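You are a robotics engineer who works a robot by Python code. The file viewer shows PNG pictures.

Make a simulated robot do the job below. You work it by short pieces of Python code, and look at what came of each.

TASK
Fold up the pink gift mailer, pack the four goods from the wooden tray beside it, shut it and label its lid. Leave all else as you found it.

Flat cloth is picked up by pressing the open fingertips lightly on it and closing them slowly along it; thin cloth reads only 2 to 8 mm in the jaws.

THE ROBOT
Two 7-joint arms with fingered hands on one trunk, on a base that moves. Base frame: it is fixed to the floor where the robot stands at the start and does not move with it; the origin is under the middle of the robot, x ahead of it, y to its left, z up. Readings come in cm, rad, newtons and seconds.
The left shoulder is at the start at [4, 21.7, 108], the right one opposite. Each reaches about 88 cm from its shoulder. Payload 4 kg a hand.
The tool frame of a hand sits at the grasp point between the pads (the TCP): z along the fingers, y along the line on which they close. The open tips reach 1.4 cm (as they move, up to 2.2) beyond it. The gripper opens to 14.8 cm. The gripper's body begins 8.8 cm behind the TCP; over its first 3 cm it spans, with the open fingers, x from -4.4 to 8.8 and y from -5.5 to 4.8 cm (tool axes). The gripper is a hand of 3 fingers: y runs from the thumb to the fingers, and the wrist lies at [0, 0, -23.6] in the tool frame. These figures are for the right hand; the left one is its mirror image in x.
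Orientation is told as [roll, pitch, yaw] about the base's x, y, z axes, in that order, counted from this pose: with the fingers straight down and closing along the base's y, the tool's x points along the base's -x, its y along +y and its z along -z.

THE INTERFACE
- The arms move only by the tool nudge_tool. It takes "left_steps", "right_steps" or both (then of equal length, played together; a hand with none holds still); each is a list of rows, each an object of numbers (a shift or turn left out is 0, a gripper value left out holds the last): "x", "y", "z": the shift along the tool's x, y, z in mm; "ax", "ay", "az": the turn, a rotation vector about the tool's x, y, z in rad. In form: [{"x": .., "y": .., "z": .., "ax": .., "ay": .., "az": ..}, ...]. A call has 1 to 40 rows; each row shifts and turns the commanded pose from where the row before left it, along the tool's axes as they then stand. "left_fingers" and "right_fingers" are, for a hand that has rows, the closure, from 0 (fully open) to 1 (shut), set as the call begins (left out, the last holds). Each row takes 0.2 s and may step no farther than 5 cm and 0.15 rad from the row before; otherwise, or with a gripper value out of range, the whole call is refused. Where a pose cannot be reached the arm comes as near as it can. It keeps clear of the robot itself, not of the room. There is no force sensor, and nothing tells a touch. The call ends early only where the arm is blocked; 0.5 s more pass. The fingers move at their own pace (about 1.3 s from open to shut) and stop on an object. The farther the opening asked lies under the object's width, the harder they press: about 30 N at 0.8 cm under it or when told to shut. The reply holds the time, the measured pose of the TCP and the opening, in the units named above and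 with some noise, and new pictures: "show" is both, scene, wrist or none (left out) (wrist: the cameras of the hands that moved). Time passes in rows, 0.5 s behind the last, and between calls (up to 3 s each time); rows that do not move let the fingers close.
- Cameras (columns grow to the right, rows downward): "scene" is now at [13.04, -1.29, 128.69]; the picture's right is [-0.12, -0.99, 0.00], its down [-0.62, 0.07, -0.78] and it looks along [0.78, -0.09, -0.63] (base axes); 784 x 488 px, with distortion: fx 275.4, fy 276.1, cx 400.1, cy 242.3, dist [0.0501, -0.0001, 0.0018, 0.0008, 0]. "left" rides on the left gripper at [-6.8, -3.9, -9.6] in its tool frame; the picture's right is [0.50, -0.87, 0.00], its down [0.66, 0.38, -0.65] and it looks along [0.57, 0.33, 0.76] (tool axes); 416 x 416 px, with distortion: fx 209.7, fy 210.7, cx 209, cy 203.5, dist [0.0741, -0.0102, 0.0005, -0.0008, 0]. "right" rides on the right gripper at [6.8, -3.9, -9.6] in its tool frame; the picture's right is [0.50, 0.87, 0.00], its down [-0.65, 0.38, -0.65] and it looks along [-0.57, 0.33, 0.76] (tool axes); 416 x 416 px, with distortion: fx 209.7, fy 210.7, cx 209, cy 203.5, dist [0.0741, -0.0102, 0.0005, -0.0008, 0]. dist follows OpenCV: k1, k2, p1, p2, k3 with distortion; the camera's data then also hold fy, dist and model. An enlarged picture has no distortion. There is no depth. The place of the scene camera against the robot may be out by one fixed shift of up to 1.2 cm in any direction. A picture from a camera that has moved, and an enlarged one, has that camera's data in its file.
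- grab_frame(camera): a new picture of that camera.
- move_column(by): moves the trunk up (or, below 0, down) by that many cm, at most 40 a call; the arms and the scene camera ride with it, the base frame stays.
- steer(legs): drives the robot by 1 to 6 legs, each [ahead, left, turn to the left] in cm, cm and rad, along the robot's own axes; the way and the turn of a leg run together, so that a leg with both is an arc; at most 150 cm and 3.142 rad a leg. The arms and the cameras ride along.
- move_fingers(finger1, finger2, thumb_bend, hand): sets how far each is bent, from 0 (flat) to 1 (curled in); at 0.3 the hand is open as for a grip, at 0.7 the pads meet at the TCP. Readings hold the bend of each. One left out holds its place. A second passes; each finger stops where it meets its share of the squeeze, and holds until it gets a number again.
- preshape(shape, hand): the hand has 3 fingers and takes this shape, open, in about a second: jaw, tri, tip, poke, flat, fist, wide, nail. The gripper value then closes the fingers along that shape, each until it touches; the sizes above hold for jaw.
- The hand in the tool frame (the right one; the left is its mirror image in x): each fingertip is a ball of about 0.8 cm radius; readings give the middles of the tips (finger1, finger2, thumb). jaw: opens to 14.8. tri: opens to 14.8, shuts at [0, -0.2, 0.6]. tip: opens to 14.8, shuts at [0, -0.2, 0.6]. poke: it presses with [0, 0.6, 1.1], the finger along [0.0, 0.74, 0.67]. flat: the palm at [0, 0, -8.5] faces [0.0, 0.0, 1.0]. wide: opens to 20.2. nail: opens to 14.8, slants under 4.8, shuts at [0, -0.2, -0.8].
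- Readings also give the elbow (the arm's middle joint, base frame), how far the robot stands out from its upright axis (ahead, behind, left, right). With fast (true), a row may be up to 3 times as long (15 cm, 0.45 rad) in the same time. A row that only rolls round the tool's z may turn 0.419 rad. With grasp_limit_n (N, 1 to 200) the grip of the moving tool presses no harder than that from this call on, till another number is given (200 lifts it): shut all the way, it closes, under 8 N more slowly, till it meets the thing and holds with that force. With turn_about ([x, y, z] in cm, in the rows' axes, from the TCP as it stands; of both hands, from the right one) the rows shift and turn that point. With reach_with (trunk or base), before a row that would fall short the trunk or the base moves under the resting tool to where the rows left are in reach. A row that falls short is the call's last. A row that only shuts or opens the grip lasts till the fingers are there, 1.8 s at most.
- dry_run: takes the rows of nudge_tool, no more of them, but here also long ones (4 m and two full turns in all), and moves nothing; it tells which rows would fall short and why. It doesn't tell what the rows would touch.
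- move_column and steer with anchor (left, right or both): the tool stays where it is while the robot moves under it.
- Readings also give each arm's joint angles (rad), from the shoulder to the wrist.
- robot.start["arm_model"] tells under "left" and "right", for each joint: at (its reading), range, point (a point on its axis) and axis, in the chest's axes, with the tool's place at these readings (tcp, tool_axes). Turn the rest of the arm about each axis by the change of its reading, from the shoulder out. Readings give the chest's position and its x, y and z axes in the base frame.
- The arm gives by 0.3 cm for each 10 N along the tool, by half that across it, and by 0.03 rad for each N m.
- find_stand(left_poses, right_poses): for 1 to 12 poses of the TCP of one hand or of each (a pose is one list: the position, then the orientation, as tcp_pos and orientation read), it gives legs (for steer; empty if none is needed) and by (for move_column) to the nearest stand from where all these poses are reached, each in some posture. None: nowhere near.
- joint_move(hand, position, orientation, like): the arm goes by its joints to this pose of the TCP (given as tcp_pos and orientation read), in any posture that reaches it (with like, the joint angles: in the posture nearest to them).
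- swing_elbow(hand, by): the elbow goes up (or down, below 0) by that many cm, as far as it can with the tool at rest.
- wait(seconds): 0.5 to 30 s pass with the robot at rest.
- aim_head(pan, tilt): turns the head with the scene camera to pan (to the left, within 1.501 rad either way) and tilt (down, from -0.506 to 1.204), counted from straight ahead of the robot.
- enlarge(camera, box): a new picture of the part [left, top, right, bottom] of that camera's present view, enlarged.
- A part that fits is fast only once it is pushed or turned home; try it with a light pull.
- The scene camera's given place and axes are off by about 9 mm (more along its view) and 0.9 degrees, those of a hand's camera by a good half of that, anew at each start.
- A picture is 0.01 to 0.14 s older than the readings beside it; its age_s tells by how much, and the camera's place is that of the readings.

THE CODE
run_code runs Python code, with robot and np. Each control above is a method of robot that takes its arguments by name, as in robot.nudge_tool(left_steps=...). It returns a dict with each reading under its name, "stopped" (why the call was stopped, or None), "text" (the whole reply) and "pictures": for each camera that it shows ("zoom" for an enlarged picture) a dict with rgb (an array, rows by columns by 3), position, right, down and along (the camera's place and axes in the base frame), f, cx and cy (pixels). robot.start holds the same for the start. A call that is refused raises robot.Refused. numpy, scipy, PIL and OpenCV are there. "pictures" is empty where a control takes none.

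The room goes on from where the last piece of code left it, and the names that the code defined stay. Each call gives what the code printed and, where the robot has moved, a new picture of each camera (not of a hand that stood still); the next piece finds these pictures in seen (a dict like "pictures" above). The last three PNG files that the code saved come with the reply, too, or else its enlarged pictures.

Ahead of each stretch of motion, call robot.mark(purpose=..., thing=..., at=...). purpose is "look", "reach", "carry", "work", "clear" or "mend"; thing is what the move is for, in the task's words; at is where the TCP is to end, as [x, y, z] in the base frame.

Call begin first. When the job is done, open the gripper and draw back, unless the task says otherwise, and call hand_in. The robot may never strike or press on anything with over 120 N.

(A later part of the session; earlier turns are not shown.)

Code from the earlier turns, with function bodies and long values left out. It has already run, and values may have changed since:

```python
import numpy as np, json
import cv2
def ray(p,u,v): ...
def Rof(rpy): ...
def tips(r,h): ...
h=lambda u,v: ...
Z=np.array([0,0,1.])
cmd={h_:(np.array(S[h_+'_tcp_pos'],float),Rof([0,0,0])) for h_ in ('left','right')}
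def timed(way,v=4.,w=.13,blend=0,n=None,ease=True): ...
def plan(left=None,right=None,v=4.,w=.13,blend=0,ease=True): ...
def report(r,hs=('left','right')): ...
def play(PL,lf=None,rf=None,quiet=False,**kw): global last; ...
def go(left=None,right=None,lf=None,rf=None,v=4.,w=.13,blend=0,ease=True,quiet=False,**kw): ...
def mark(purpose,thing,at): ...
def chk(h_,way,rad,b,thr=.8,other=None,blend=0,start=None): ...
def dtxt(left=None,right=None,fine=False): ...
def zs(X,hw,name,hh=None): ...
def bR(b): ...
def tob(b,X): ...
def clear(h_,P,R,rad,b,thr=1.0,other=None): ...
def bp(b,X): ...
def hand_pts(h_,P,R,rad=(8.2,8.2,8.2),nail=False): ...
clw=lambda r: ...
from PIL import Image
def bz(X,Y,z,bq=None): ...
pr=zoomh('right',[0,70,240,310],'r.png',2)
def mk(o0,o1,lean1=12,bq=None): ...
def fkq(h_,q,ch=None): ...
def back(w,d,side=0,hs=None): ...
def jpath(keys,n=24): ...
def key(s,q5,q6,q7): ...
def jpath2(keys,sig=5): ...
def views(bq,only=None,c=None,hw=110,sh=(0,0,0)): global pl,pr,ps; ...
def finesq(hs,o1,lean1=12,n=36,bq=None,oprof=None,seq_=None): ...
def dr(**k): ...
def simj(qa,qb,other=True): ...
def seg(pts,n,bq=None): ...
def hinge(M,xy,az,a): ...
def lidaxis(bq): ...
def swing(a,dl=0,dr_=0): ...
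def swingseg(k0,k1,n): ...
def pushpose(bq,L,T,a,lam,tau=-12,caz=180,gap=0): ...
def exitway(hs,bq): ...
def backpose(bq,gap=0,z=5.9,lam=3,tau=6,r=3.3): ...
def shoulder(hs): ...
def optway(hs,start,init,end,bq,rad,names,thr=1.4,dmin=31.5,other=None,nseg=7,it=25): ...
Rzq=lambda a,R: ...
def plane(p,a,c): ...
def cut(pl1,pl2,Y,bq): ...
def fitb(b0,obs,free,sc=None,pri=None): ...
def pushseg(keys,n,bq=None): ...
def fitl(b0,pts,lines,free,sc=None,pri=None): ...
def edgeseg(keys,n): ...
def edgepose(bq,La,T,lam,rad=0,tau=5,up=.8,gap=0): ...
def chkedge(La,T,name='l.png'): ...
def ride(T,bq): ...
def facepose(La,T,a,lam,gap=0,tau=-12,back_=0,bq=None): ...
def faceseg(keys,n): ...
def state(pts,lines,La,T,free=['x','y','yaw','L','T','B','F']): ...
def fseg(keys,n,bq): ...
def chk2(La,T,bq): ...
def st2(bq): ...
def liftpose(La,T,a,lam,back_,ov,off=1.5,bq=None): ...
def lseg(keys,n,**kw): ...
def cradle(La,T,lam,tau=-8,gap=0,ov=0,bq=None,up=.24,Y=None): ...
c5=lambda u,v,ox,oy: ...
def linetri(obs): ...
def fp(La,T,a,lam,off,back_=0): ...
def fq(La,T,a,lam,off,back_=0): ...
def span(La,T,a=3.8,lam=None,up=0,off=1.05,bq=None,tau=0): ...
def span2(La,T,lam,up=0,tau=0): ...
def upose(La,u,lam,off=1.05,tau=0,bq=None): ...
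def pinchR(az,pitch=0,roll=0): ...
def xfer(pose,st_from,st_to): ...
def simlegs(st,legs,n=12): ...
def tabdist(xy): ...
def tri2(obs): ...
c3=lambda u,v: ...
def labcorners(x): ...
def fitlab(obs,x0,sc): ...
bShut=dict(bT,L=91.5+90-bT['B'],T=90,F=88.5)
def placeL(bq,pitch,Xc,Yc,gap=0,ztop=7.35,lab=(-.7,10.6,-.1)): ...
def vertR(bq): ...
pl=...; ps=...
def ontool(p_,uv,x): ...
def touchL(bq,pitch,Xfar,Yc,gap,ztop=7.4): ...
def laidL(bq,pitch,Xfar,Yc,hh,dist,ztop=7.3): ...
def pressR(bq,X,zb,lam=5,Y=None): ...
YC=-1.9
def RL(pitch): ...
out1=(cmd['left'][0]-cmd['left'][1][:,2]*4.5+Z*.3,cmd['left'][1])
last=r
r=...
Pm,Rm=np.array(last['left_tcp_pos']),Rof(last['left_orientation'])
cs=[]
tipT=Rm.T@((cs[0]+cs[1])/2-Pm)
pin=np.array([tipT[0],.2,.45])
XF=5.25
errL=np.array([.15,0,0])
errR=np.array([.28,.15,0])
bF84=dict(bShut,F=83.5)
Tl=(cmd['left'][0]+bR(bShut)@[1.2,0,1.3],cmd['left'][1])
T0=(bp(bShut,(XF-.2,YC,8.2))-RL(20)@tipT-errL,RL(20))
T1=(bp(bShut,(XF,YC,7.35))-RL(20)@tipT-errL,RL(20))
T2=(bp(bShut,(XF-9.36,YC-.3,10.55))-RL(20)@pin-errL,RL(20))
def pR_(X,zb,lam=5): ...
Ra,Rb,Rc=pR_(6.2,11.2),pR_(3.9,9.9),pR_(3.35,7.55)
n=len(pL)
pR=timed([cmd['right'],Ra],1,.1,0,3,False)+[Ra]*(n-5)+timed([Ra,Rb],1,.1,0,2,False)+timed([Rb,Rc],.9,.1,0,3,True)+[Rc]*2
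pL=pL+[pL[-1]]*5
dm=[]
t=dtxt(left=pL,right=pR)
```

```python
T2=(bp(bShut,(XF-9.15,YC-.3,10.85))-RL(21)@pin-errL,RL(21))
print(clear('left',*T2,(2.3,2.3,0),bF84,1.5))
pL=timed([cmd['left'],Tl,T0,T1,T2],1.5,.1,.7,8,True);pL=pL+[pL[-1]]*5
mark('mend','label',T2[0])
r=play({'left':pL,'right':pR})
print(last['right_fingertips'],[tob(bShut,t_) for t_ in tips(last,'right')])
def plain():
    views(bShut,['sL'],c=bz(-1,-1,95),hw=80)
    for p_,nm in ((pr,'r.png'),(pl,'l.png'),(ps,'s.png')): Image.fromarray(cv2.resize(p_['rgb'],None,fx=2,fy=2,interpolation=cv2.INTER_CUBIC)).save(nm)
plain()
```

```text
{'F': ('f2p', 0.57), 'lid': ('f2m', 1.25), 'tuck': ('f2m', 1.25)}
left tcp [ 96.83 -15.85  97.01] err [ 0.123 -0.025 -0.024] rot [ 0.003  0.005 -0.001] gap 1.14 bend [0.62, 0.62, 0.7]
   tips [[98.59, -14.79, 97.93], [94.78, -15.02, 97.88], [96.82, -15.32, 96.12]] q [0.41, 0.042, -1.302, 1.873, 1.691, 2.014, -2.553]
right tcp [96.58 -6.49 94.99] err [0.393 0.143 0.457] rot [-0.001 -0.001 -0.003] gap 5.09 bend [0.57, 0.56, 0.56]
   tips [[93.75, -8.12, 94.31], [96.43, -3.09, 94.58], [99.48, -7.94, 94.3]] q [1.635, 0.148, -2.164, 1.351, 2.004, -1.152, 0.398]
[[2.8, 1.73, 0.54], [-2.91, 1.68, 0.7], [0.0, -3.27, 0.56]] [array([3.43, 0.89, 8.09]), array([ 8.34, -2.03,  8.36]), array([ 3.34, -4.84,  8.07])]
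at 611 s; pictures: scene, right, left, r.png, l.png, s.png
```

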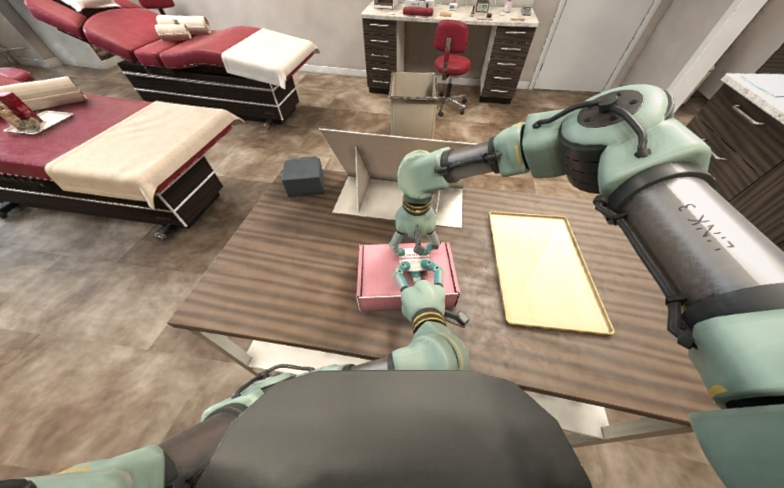

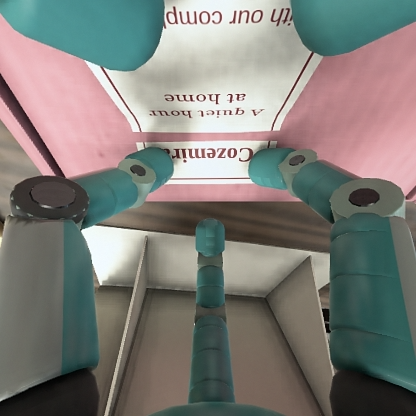

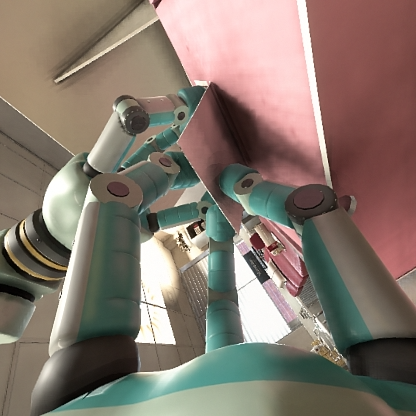

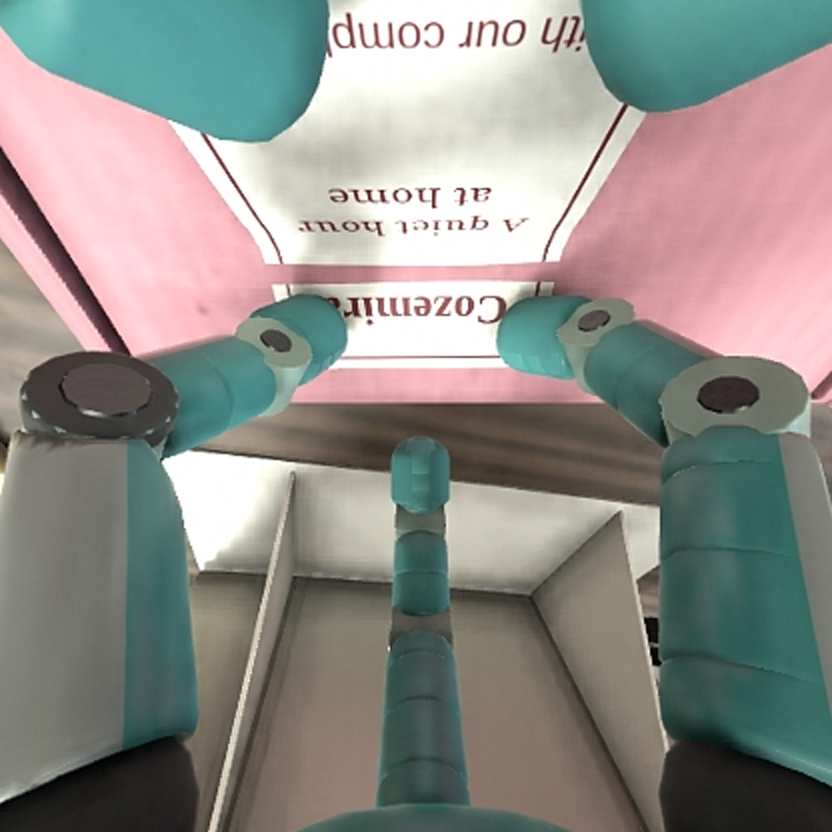

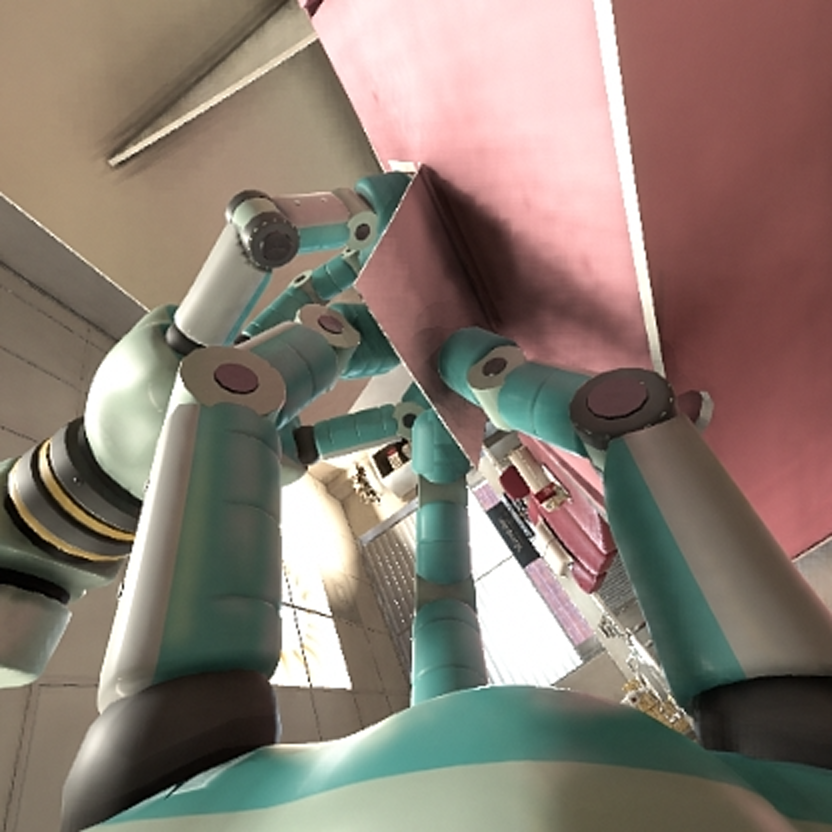

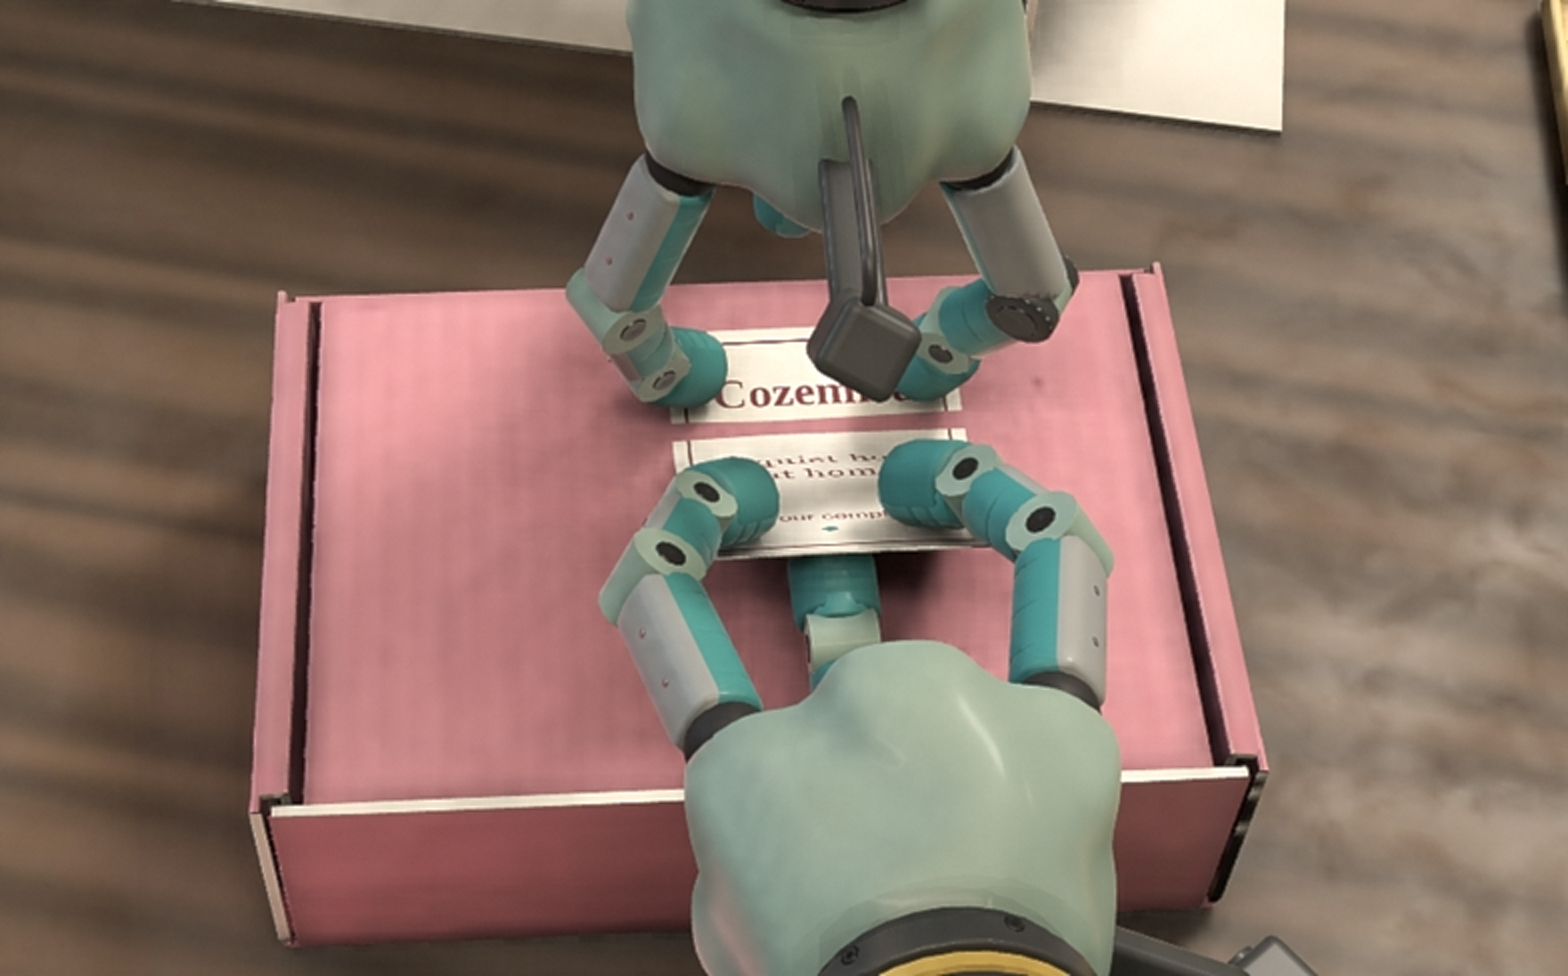

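```python
out2=(cmd['left'][0]+bR(bShut)@[-2.7,0,0],cmd['left'][1])
print(chk('left',[out2],(2.3,2.3,0),bF84,1.5))
mark('clear','label',out2[0])
r=go(left=[out2],v=.7)
report(r,['right'])
plain()
```

```text
{'F': ('f2m', 0.99, 0, [96.7, -16.7, 97.0])}
left tcp [ 96.86 -18.27  97.03] err [ 0.024  0.252 -0.004] rot [0.005 0.005 0.001] gap 1.48 bend [0.62, 0.62, 0.7]
   tips [[98.61, -17.2, 97.95], [94.81, -17.45, 97.9], [96.83, -17.76, 95.72]] q [0.349, 0.037, -1.314, 1.915, 1.613, 2.04, -2.594]
right tcp [96.53 -6.56 95.11] err [0.343 0.073 0.577] rot [-0.007  0.004 -0.   ] gap 4.92 bend [0.56, 0.56, 0.57]
   tips [[93.83, -8.66, 94.36], [96.37, -3.16, 94.68], [99.43, -8.01, 94.41]] q [1.635, 0.152, -2.161, 1.356, 2.011, -1.152, 0.393]
at 612 s; pictures: scene, left, r.png, l.png, s.png
```

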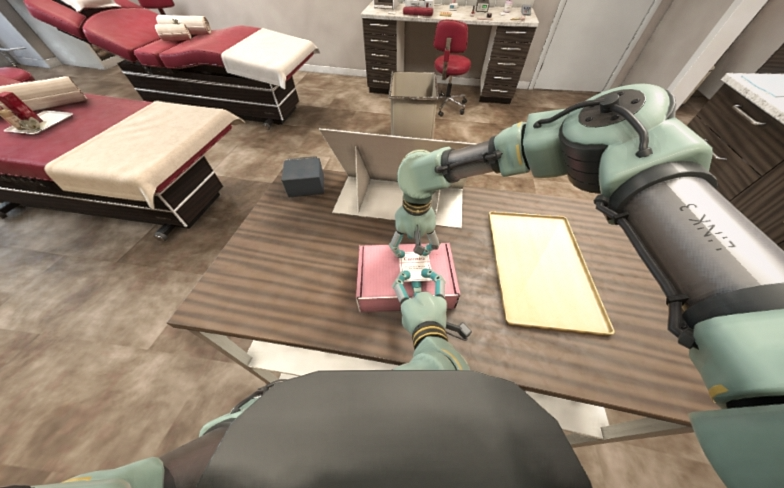

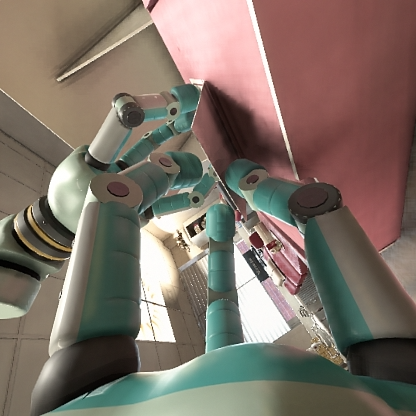

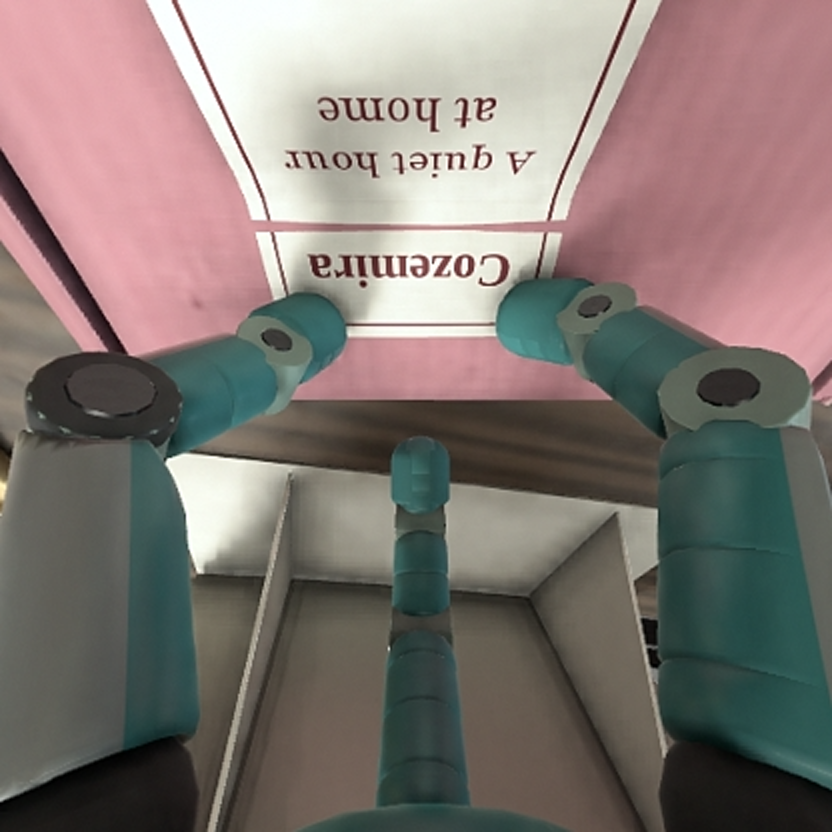

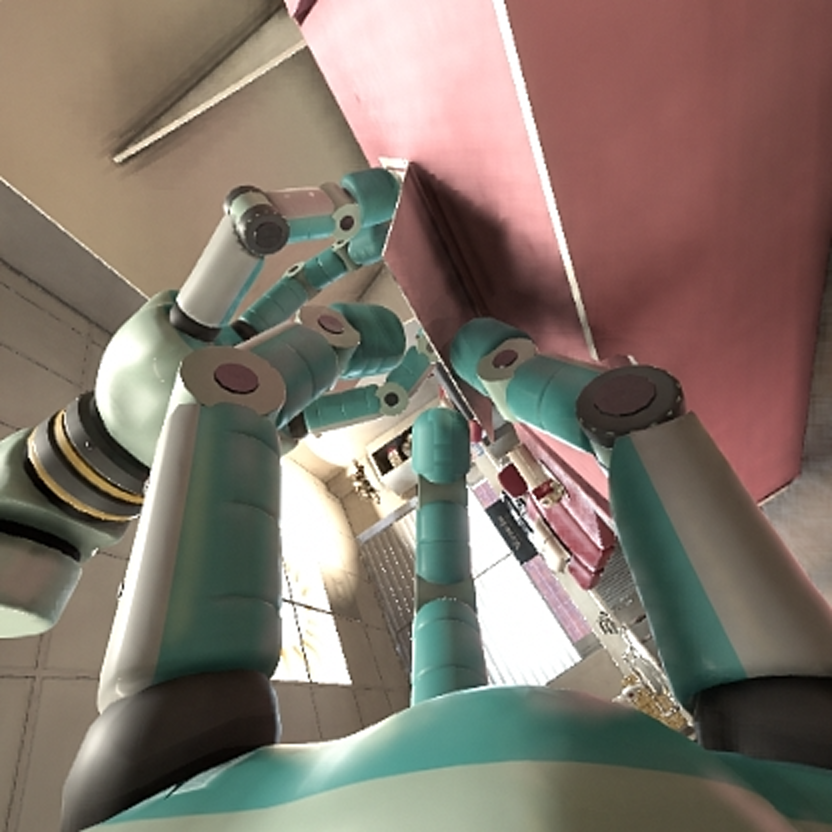

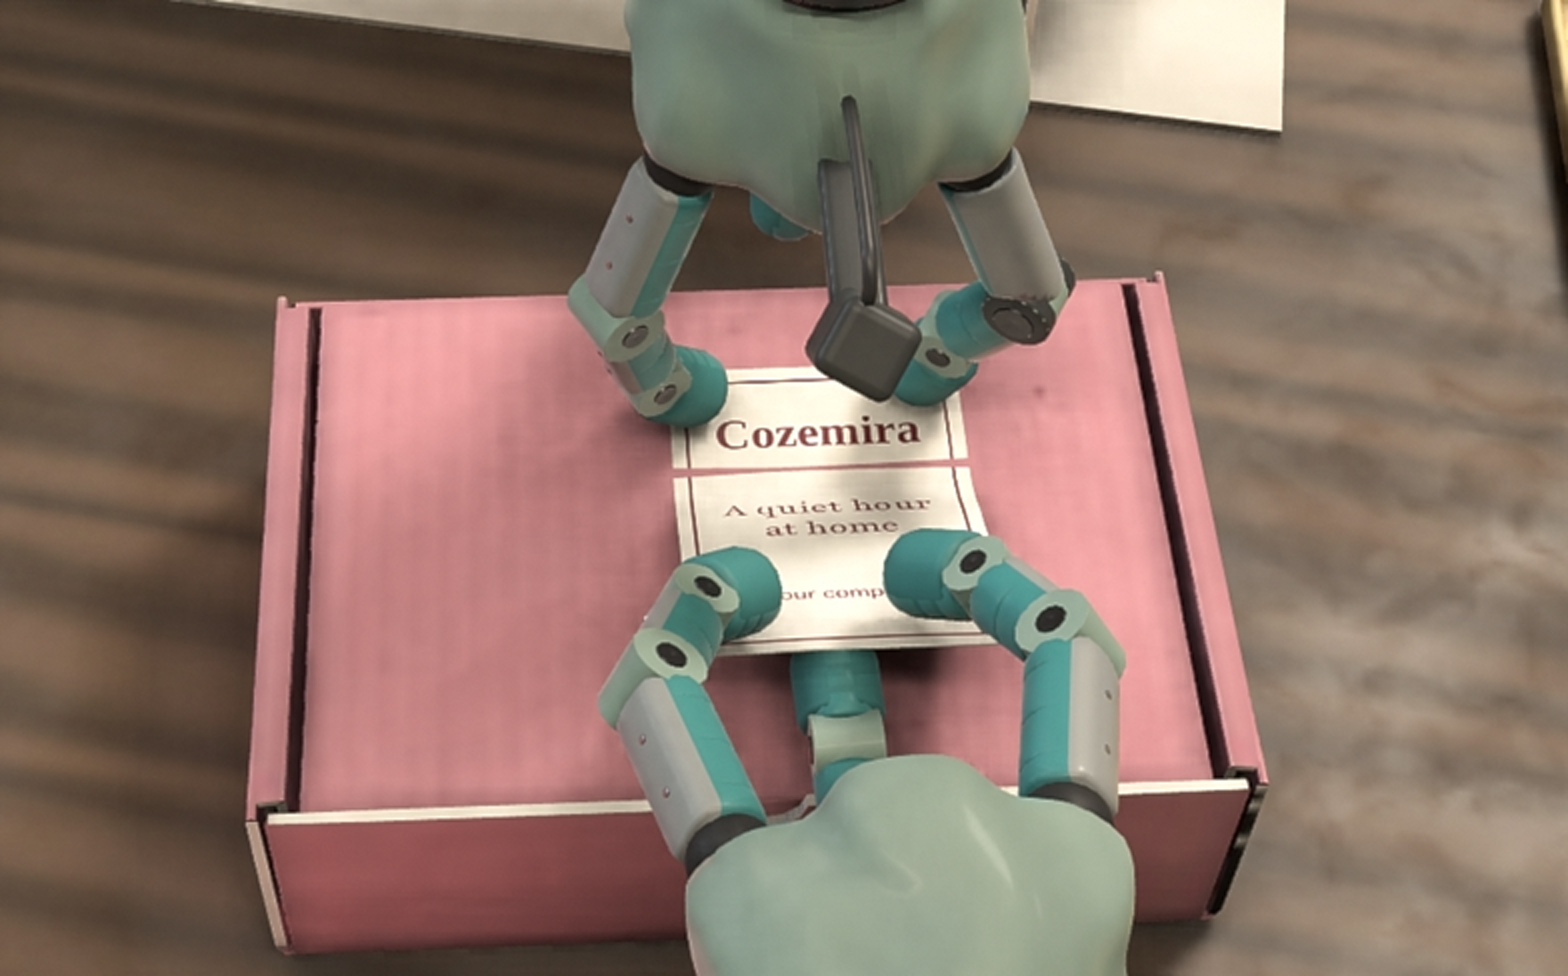

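```python
Pm,Rm=np.array(last['left_tcp_pos']),Rof(last['left_orientation'])
print(last['left_fingertips'],last['left_bend'])
for uv,x in [((384,256),-3.9),((408,163),-3.9),((492,440),3.7)]: print(uv,ontool(pl,h(*uv),x),tob(bShut,Pm+Rm@ontool(pl,h(*uv),x)))
for uv in [(420,338),(450,400),(253,226),(565,226)]:
    o_,d=ray(pr,*h(*uv));print(uv,tob(bShut,o_+d*(bShut['z']+7.3-o_[2])/d[2]))
print([tob(bShut,t_) for t_ in tips(last,'left')],[tob(bShut,t_) for t_ in tips(last,'right')])
z1=robot.enlarge(camera='left',box=[180,110,280,230])['pictures']['zoom']['rgb'];Image.fromarray(z1).save('z.png')
z2=zs(tips(last,'left')[2],30,'z2.png')
```

```text
[[-1.87, 1.13, 0.53], [1.94, 1.22, 0.62], [0.02, -1.05, 0.94]] [0.62, 0.62, 0.7]
(384, 256) [-3.9  -0.46  0.65] [-6.22 -5.62 10.25]
(408, 163) [-3.9  -0.92  9.31] [ 1.71 -5.34  6.76]
(492, 440) [ 3.7  -0.07  1.1 ] [-6.02  2.   10.26]
(420, 338) [ 4.12 -1.82  7.3 ]
(450, 400) [ 6.77 -0.76  7.3 ]
(253, 226) [ 0.83 -5.9   7.3 ]
(565, 226) [0.81 1.72 7.3 ]
[array([-5.87, -3.53, 11.73]), array([-5.93,  0.28, 11.68]), array([-6.34, -1.72,  9.49])] [array([2.89, 0.84, 8.14]), array([ 8.27, -1.96,  8.46]), array([ 3.28, -4.79,  8.19])]
at 612 s; pictures: z.png, z2.png
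```

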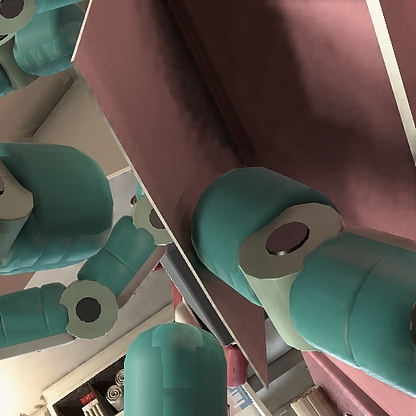

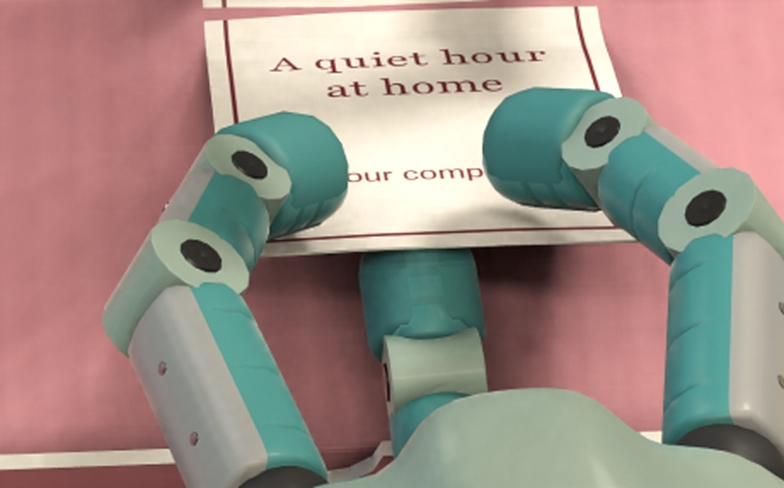

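```python
Lf=(cmd['left'][0]+bR(bShut)@[2.1,0,0],cmd['left'][1])
Ra,Rb,Rc=pR_(3.0,9.2,7),pR_(1.9,9.0,9),pR_(1.7,7.05,9)
pL=timed([cmd['left'],Lf],.7,.1,0,5,True);pL=pL+[pL[-1]]*5
pR=[cmd['right']]*2+timed([cmd['right'],Ra,Rb,Rc],.9,.1,.4,7,True)+[Rc]
print(clear('left',*Lf,(2.3,2.3,0),dict(bF84,y=bF84['y']-.2),2.5,other=(*Rc,(3.3,)*3)),[tob(bShut,Rc[0]+Rc[1]@np.array(t_)) for t_ in [[2.86,1.65,.62],[-2.86,1.65,.62],[0,-3.3,.62]]])
t=dtxt(left=pL,right=pR);print(t)
if 'every row' in t:
    mark('mend','label',Rc[0])
    r=play({'left':pL,'right':pR})
    print(last['left_fingertips'],[tob(bShut,t_) for t_ in tips(last,'right')])
    plain()
```

```text
{'F': ('f2p', 0.8), 'lid': ('f2m', 1.42), 'tuck': ('f2m', 1.42), 'hand': ('f0m', 2.47)} [array([1.56, 1.25, 7.05]), array([ 6.46, -1.61,  7.82]), array([ 1.56, -4.47,  7.05])]
every row is in reach
left tcp [ 96.91 -16.43  97.05] err [ 0.175 -0.006  0.016] rot [0.003 0.005 0.001] gap 1.14 bend [0.62, 0.62, 0.7]
   tips [[98.8, -15.34, 97.94], [94.86, -15.61, 97.92], [96.89, -16.02, 96.2]] q [0.405, 0.038, -1.306, 1.895, 1.667, 2.044, -2.587]
right tcp [96.61 -8.16 95.07] err [0.341 0.178 0.928] rot [-0.003  0.001  0.   ] gap 5.16 bend [0.57, 0.56, 0.56]
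   tips [[93.88, -9.72, 94.31], [96.44, -4.74, 94.9], [99.4, -9.51, 94.29]] q [1.658, 0.192, -2.157, 1.522, 1.827, -1.127, 0.578]
[[-2.01, 1.1, 0.55], [1.94, 1.22, 0.62], [0.0, -0.65, 0.69]] [array([1.83, 0.84, 8.08]), array([ 6.69, -1.96,  8.67]), array([ 1.78, -4.69,  8.07])]
at 615 s; pictures: scene, right, left, r.png, l.png, s.png
```

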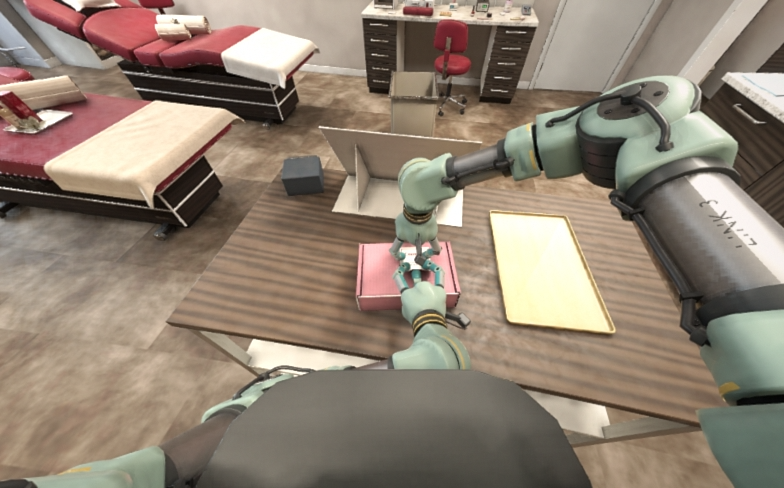

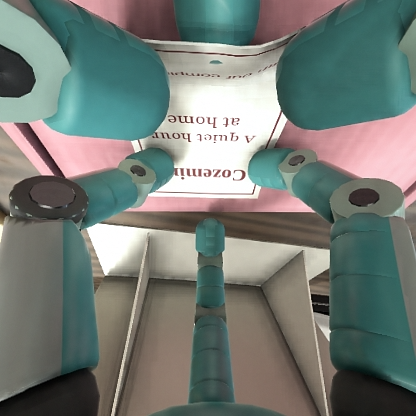

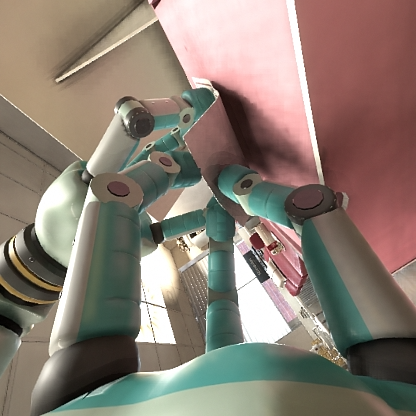

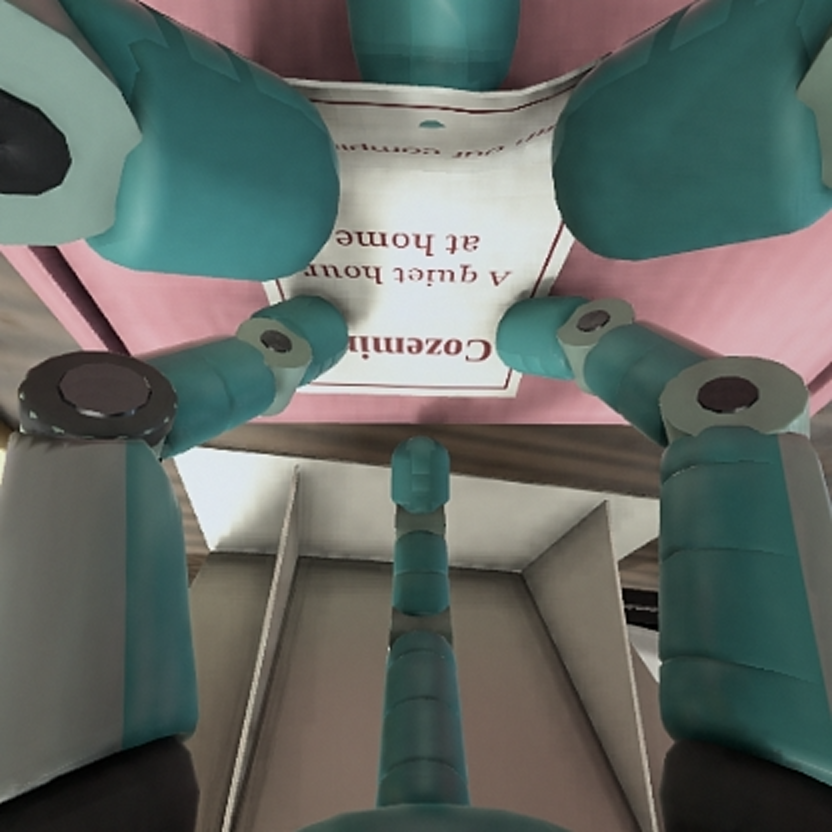

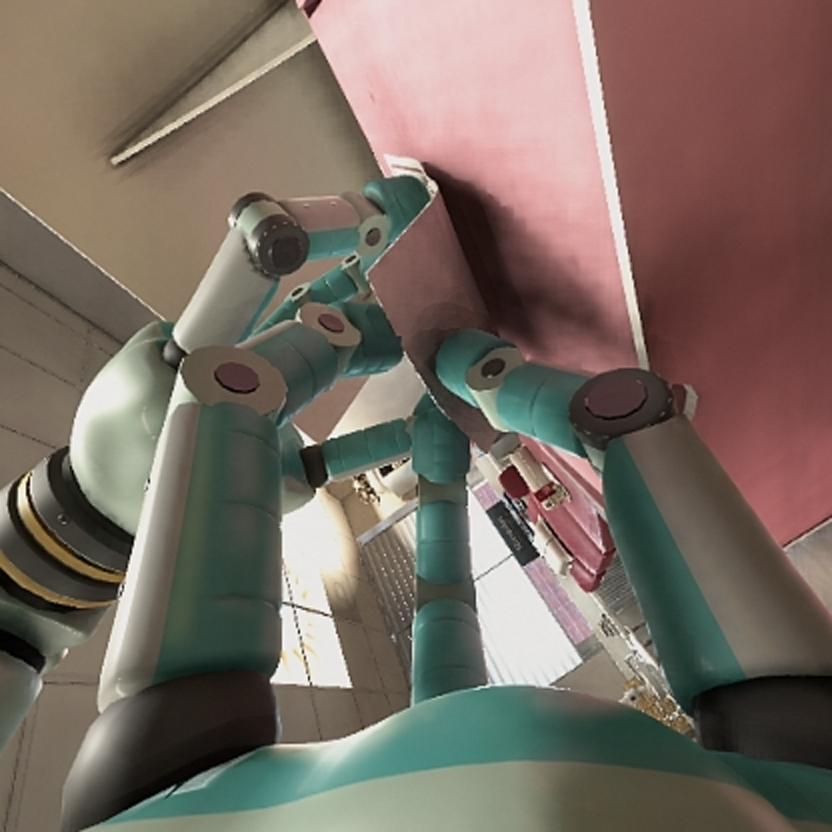

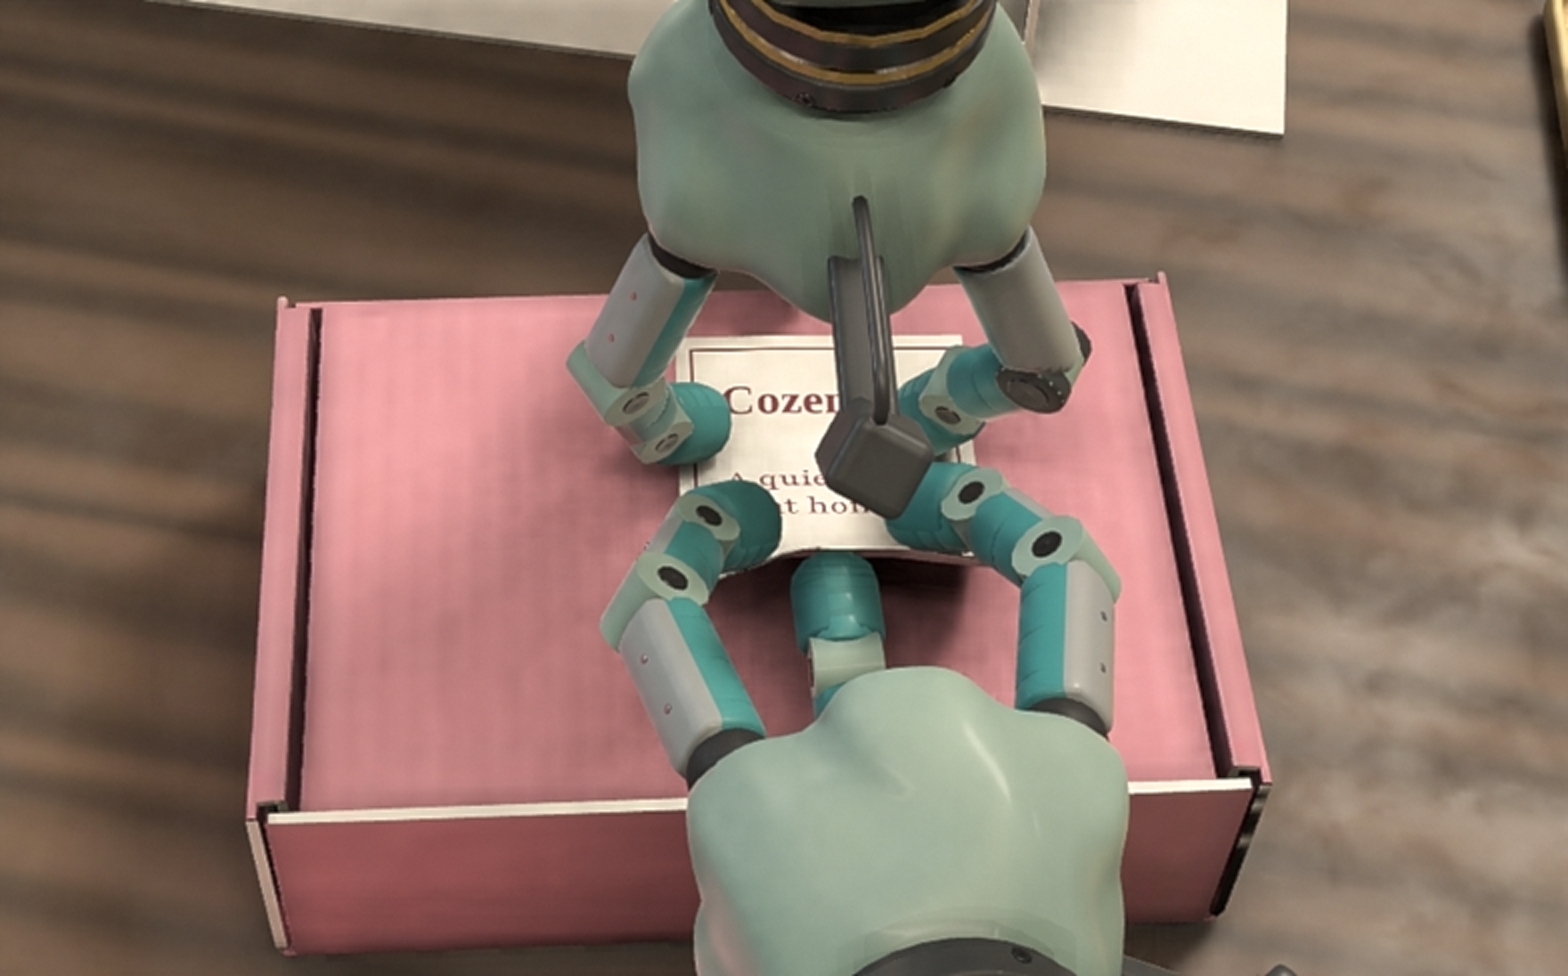

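```python
out3=(cmd['left'][0]+bR(bShut)@[-3.2,0,.5],cmd['left'][1])
print(chk('left',[out3],(1.4,1.4,1.4),dict(bF84,y=bF84['y']-.3),1.5))
mark('clear','label',out3[0])
r=go(left=[out3],v=.7,lf=clw(1.4))
report(r,['right']);print(last['left_fingertips'])
plain()
```

```text
{'F': ('f2m', 0.59, 0, [96.8, -17.2, 97.2]), 'lid': ('f2m', 1.2, 0, [96.8, -17.2, 97.2]), 'tuck': ('f2m', 1.2, 0, [96.8, -17.2, 97.2])}
left tcp [ 97.04 -19.79  97.47] err [ 0.152 -0.169 -0.064] rot [ 0.003  0.005 -0.001] gap 1.17 bend [0.67, 0.67, 0.67]
   tips [[98.12, -18.93, 97.97], [95.77, -19.09, 97.91], [97.08, -19.72, 96.03]] q [0.325, 0.024, -1.321, 1.955, 1.56, 2.082, -2.653]
right tcp [96.61 -8.14 95.12] err [0.341 0.198 0.978] rot [-0.002 -0.002 -0.003] gap 4.96 bend [0.57, 0.56, 0.57]
   tips [[93.91, -9.83, 94.23], [96.46, -4.72, 94.95], [99.48, -9.49, 94.33]] q [1.651, 0.188, -2.159, 1.515, 1.826, -1.127, 0.579]
[[-1.17, 0.71, 0.54], [1.19, 0.73, 0.59], [-0.01, -1.32, 0.57]]
at 617 s; pictures: scene, left, r.png, l.png, s.png
```

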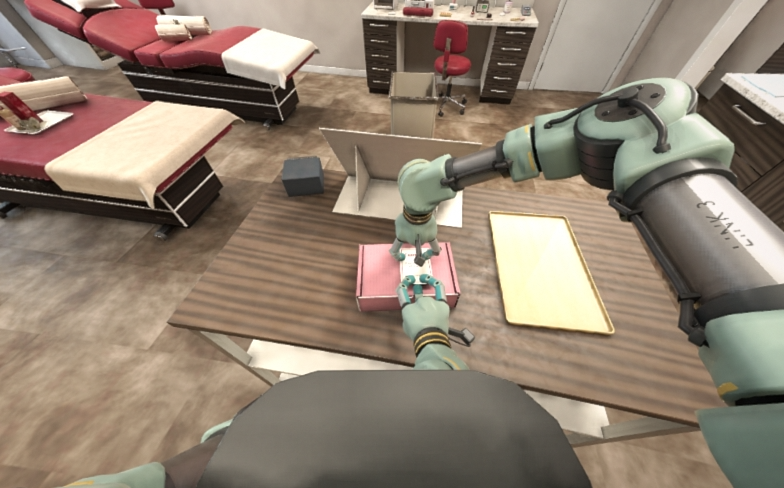

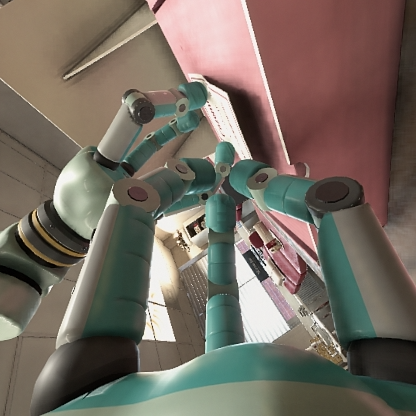

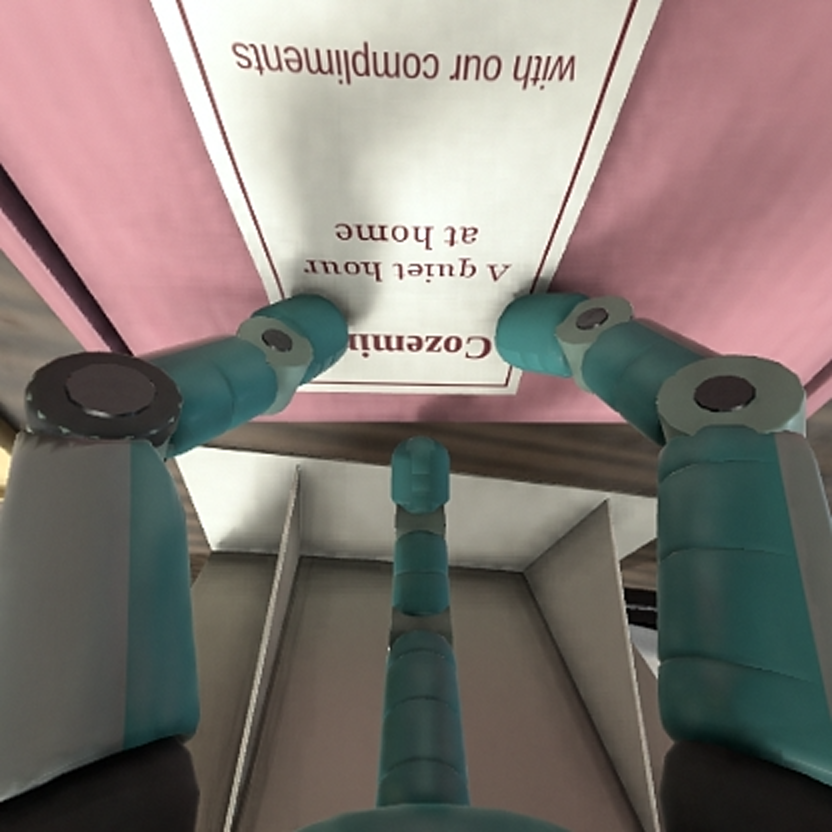

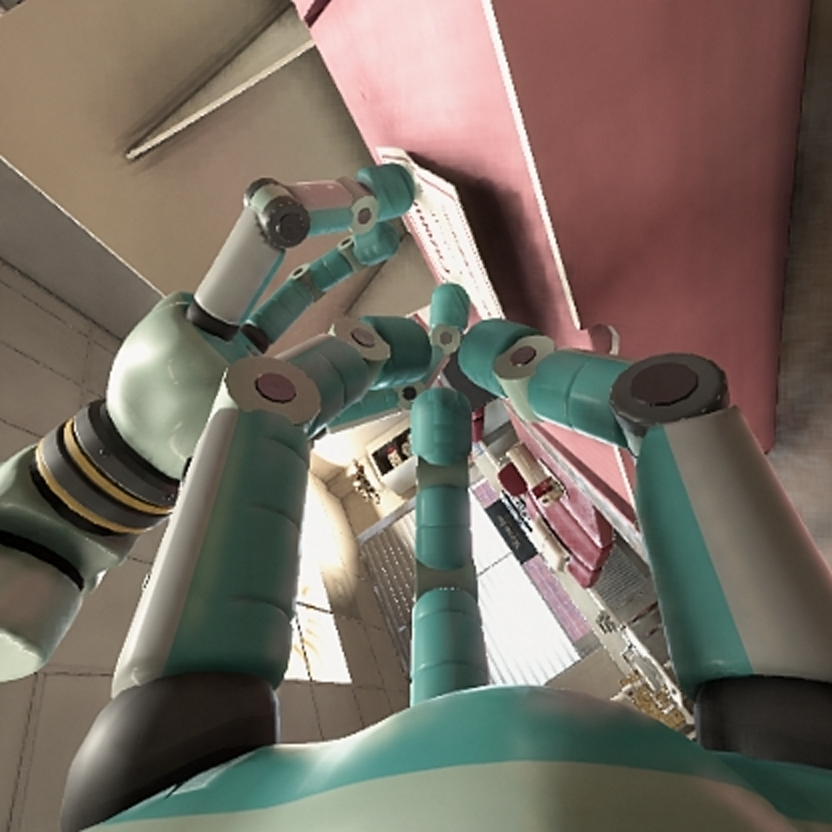

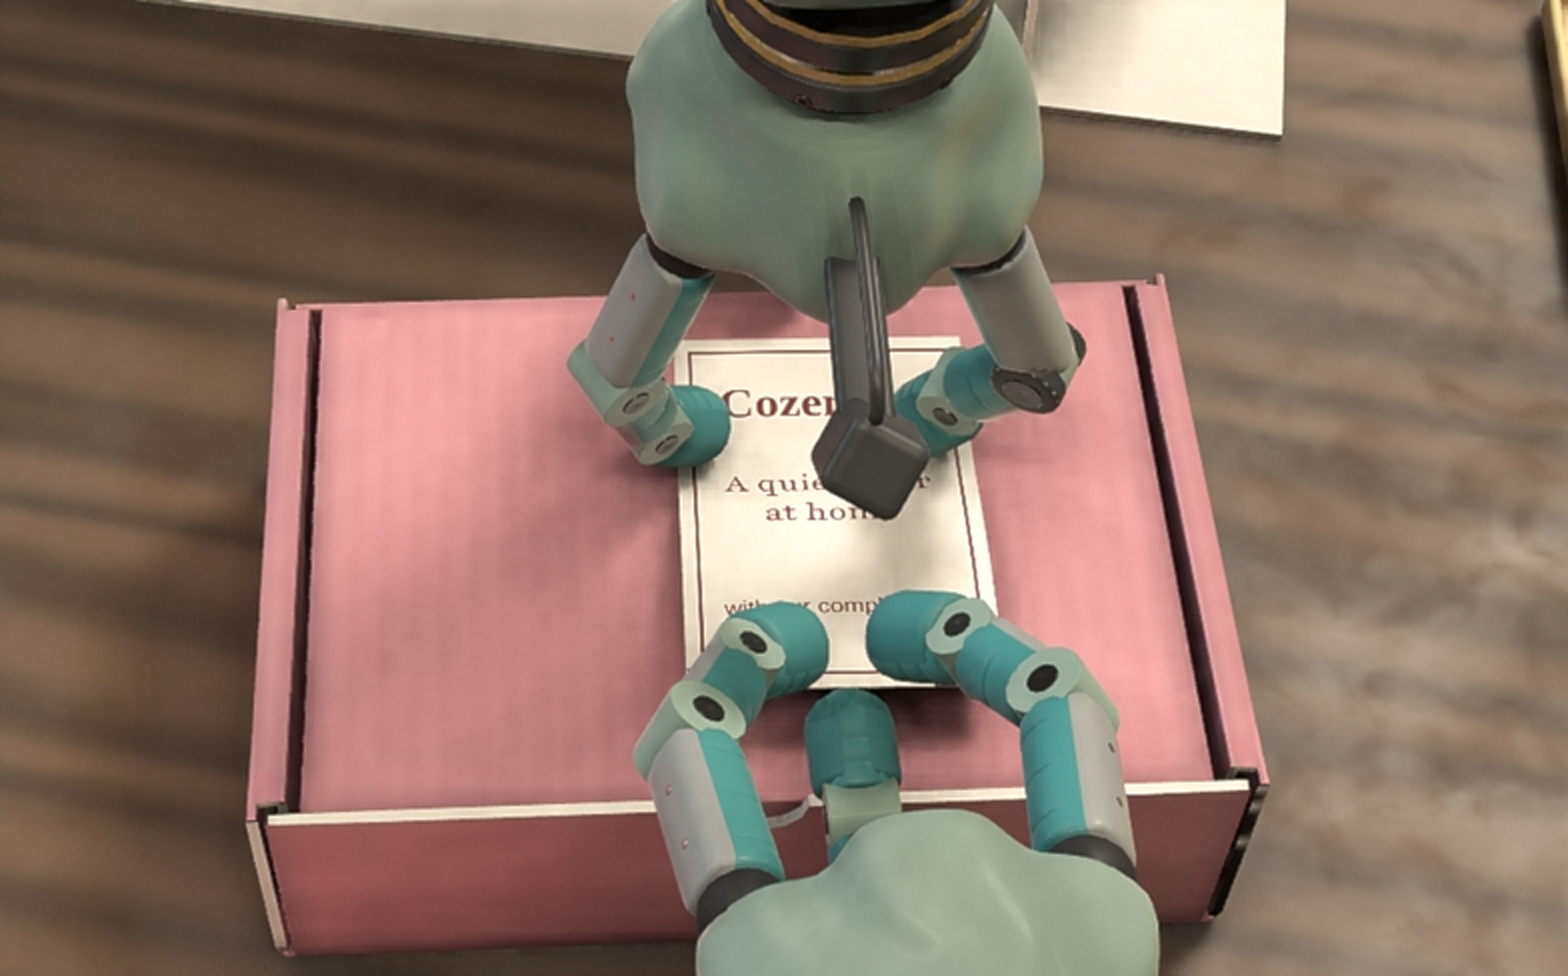

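```python
bU=dict(bF84,y=bF84['y']-.35)
LA=[(bp(bShut,(-10.8,3,12.5)),pinchR(84,19,180)),(bp(bShut,(-11.5,14,12.2)),pinchR(52,15,180))]
print(chk('left',LA,(1.4,)*3,bU,2.0,blend=2))
pL=plan(left=LA,v=3.2,blend=2)['left'];n=len(pL)
Rd,Re=pR_(1.7,7.55,7),pR_(0.2,7.5,5)
pR=timed([cmd['right'],Rd],1,.1,0,n-4,False)+timed([Rd,Re],1,.1,0,4,True)
for (P,R),(P2,R2) in zip(pL,pR):
    c=clear('left',P,R,(1.4,)*3,None,2,other=(P2,R2,(3.3,)*3))
    if c: print(c)
print(clear('left',*LA[-1],(1.4,)*3,None,6,other=(*pR_(-5.8,7.2,2),(3.3,)*3)))
t=dtxt(left=pL,right=pR);print(n,t)
if 'every row' in t:
    mark('work','label',Re[0])
    r=play({'left':pL,'right':pR})
    print([tob(bShut,t_) for t_ in tips(last,'right')])
    plain()
```

```text
{'F': ('f2d', 1.84, 0, [96.1, -20.1, 97.7])}
{}
8 every row is in reach
left tcp [ 81.39 -23.56  98.49] err [0.019 0.105 0.069] rot [-0.002  0.002  0.002] gap 1.16 bend [0.67, 0.67, 0.67]
   tips [[82.75, -23.72, 99.03], [80.92, -22.23, 99.04], [81.52, -23.4, 97.07]] q [0.654, 1.004, -1.703, 2.335, 2.011, 0.948, -1.733]
right tcp [96.45 -9.64 94.92] err [0.112 0.14  0.437] rot [ 0.001  0.004 -0.004] gap 4.9 bend [0.57, 0.57, 0.57]
   tips [[93.65, -11.39, 94.22], [96.38, -6.39, 94.57], [99.35, -11.14, 94.22]] q [1.646, 0.194, -2.147, 1.515, 1.904, -1.154, 0.548]
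[array([0.18, 1.15, 8.  ]), array([ 5.04, -1.82,  8.35]), array([ 0.15, -4.56,  8.  ])]
at 620 s; pictures: scene, right, left, r.png, l.png, s.png
```

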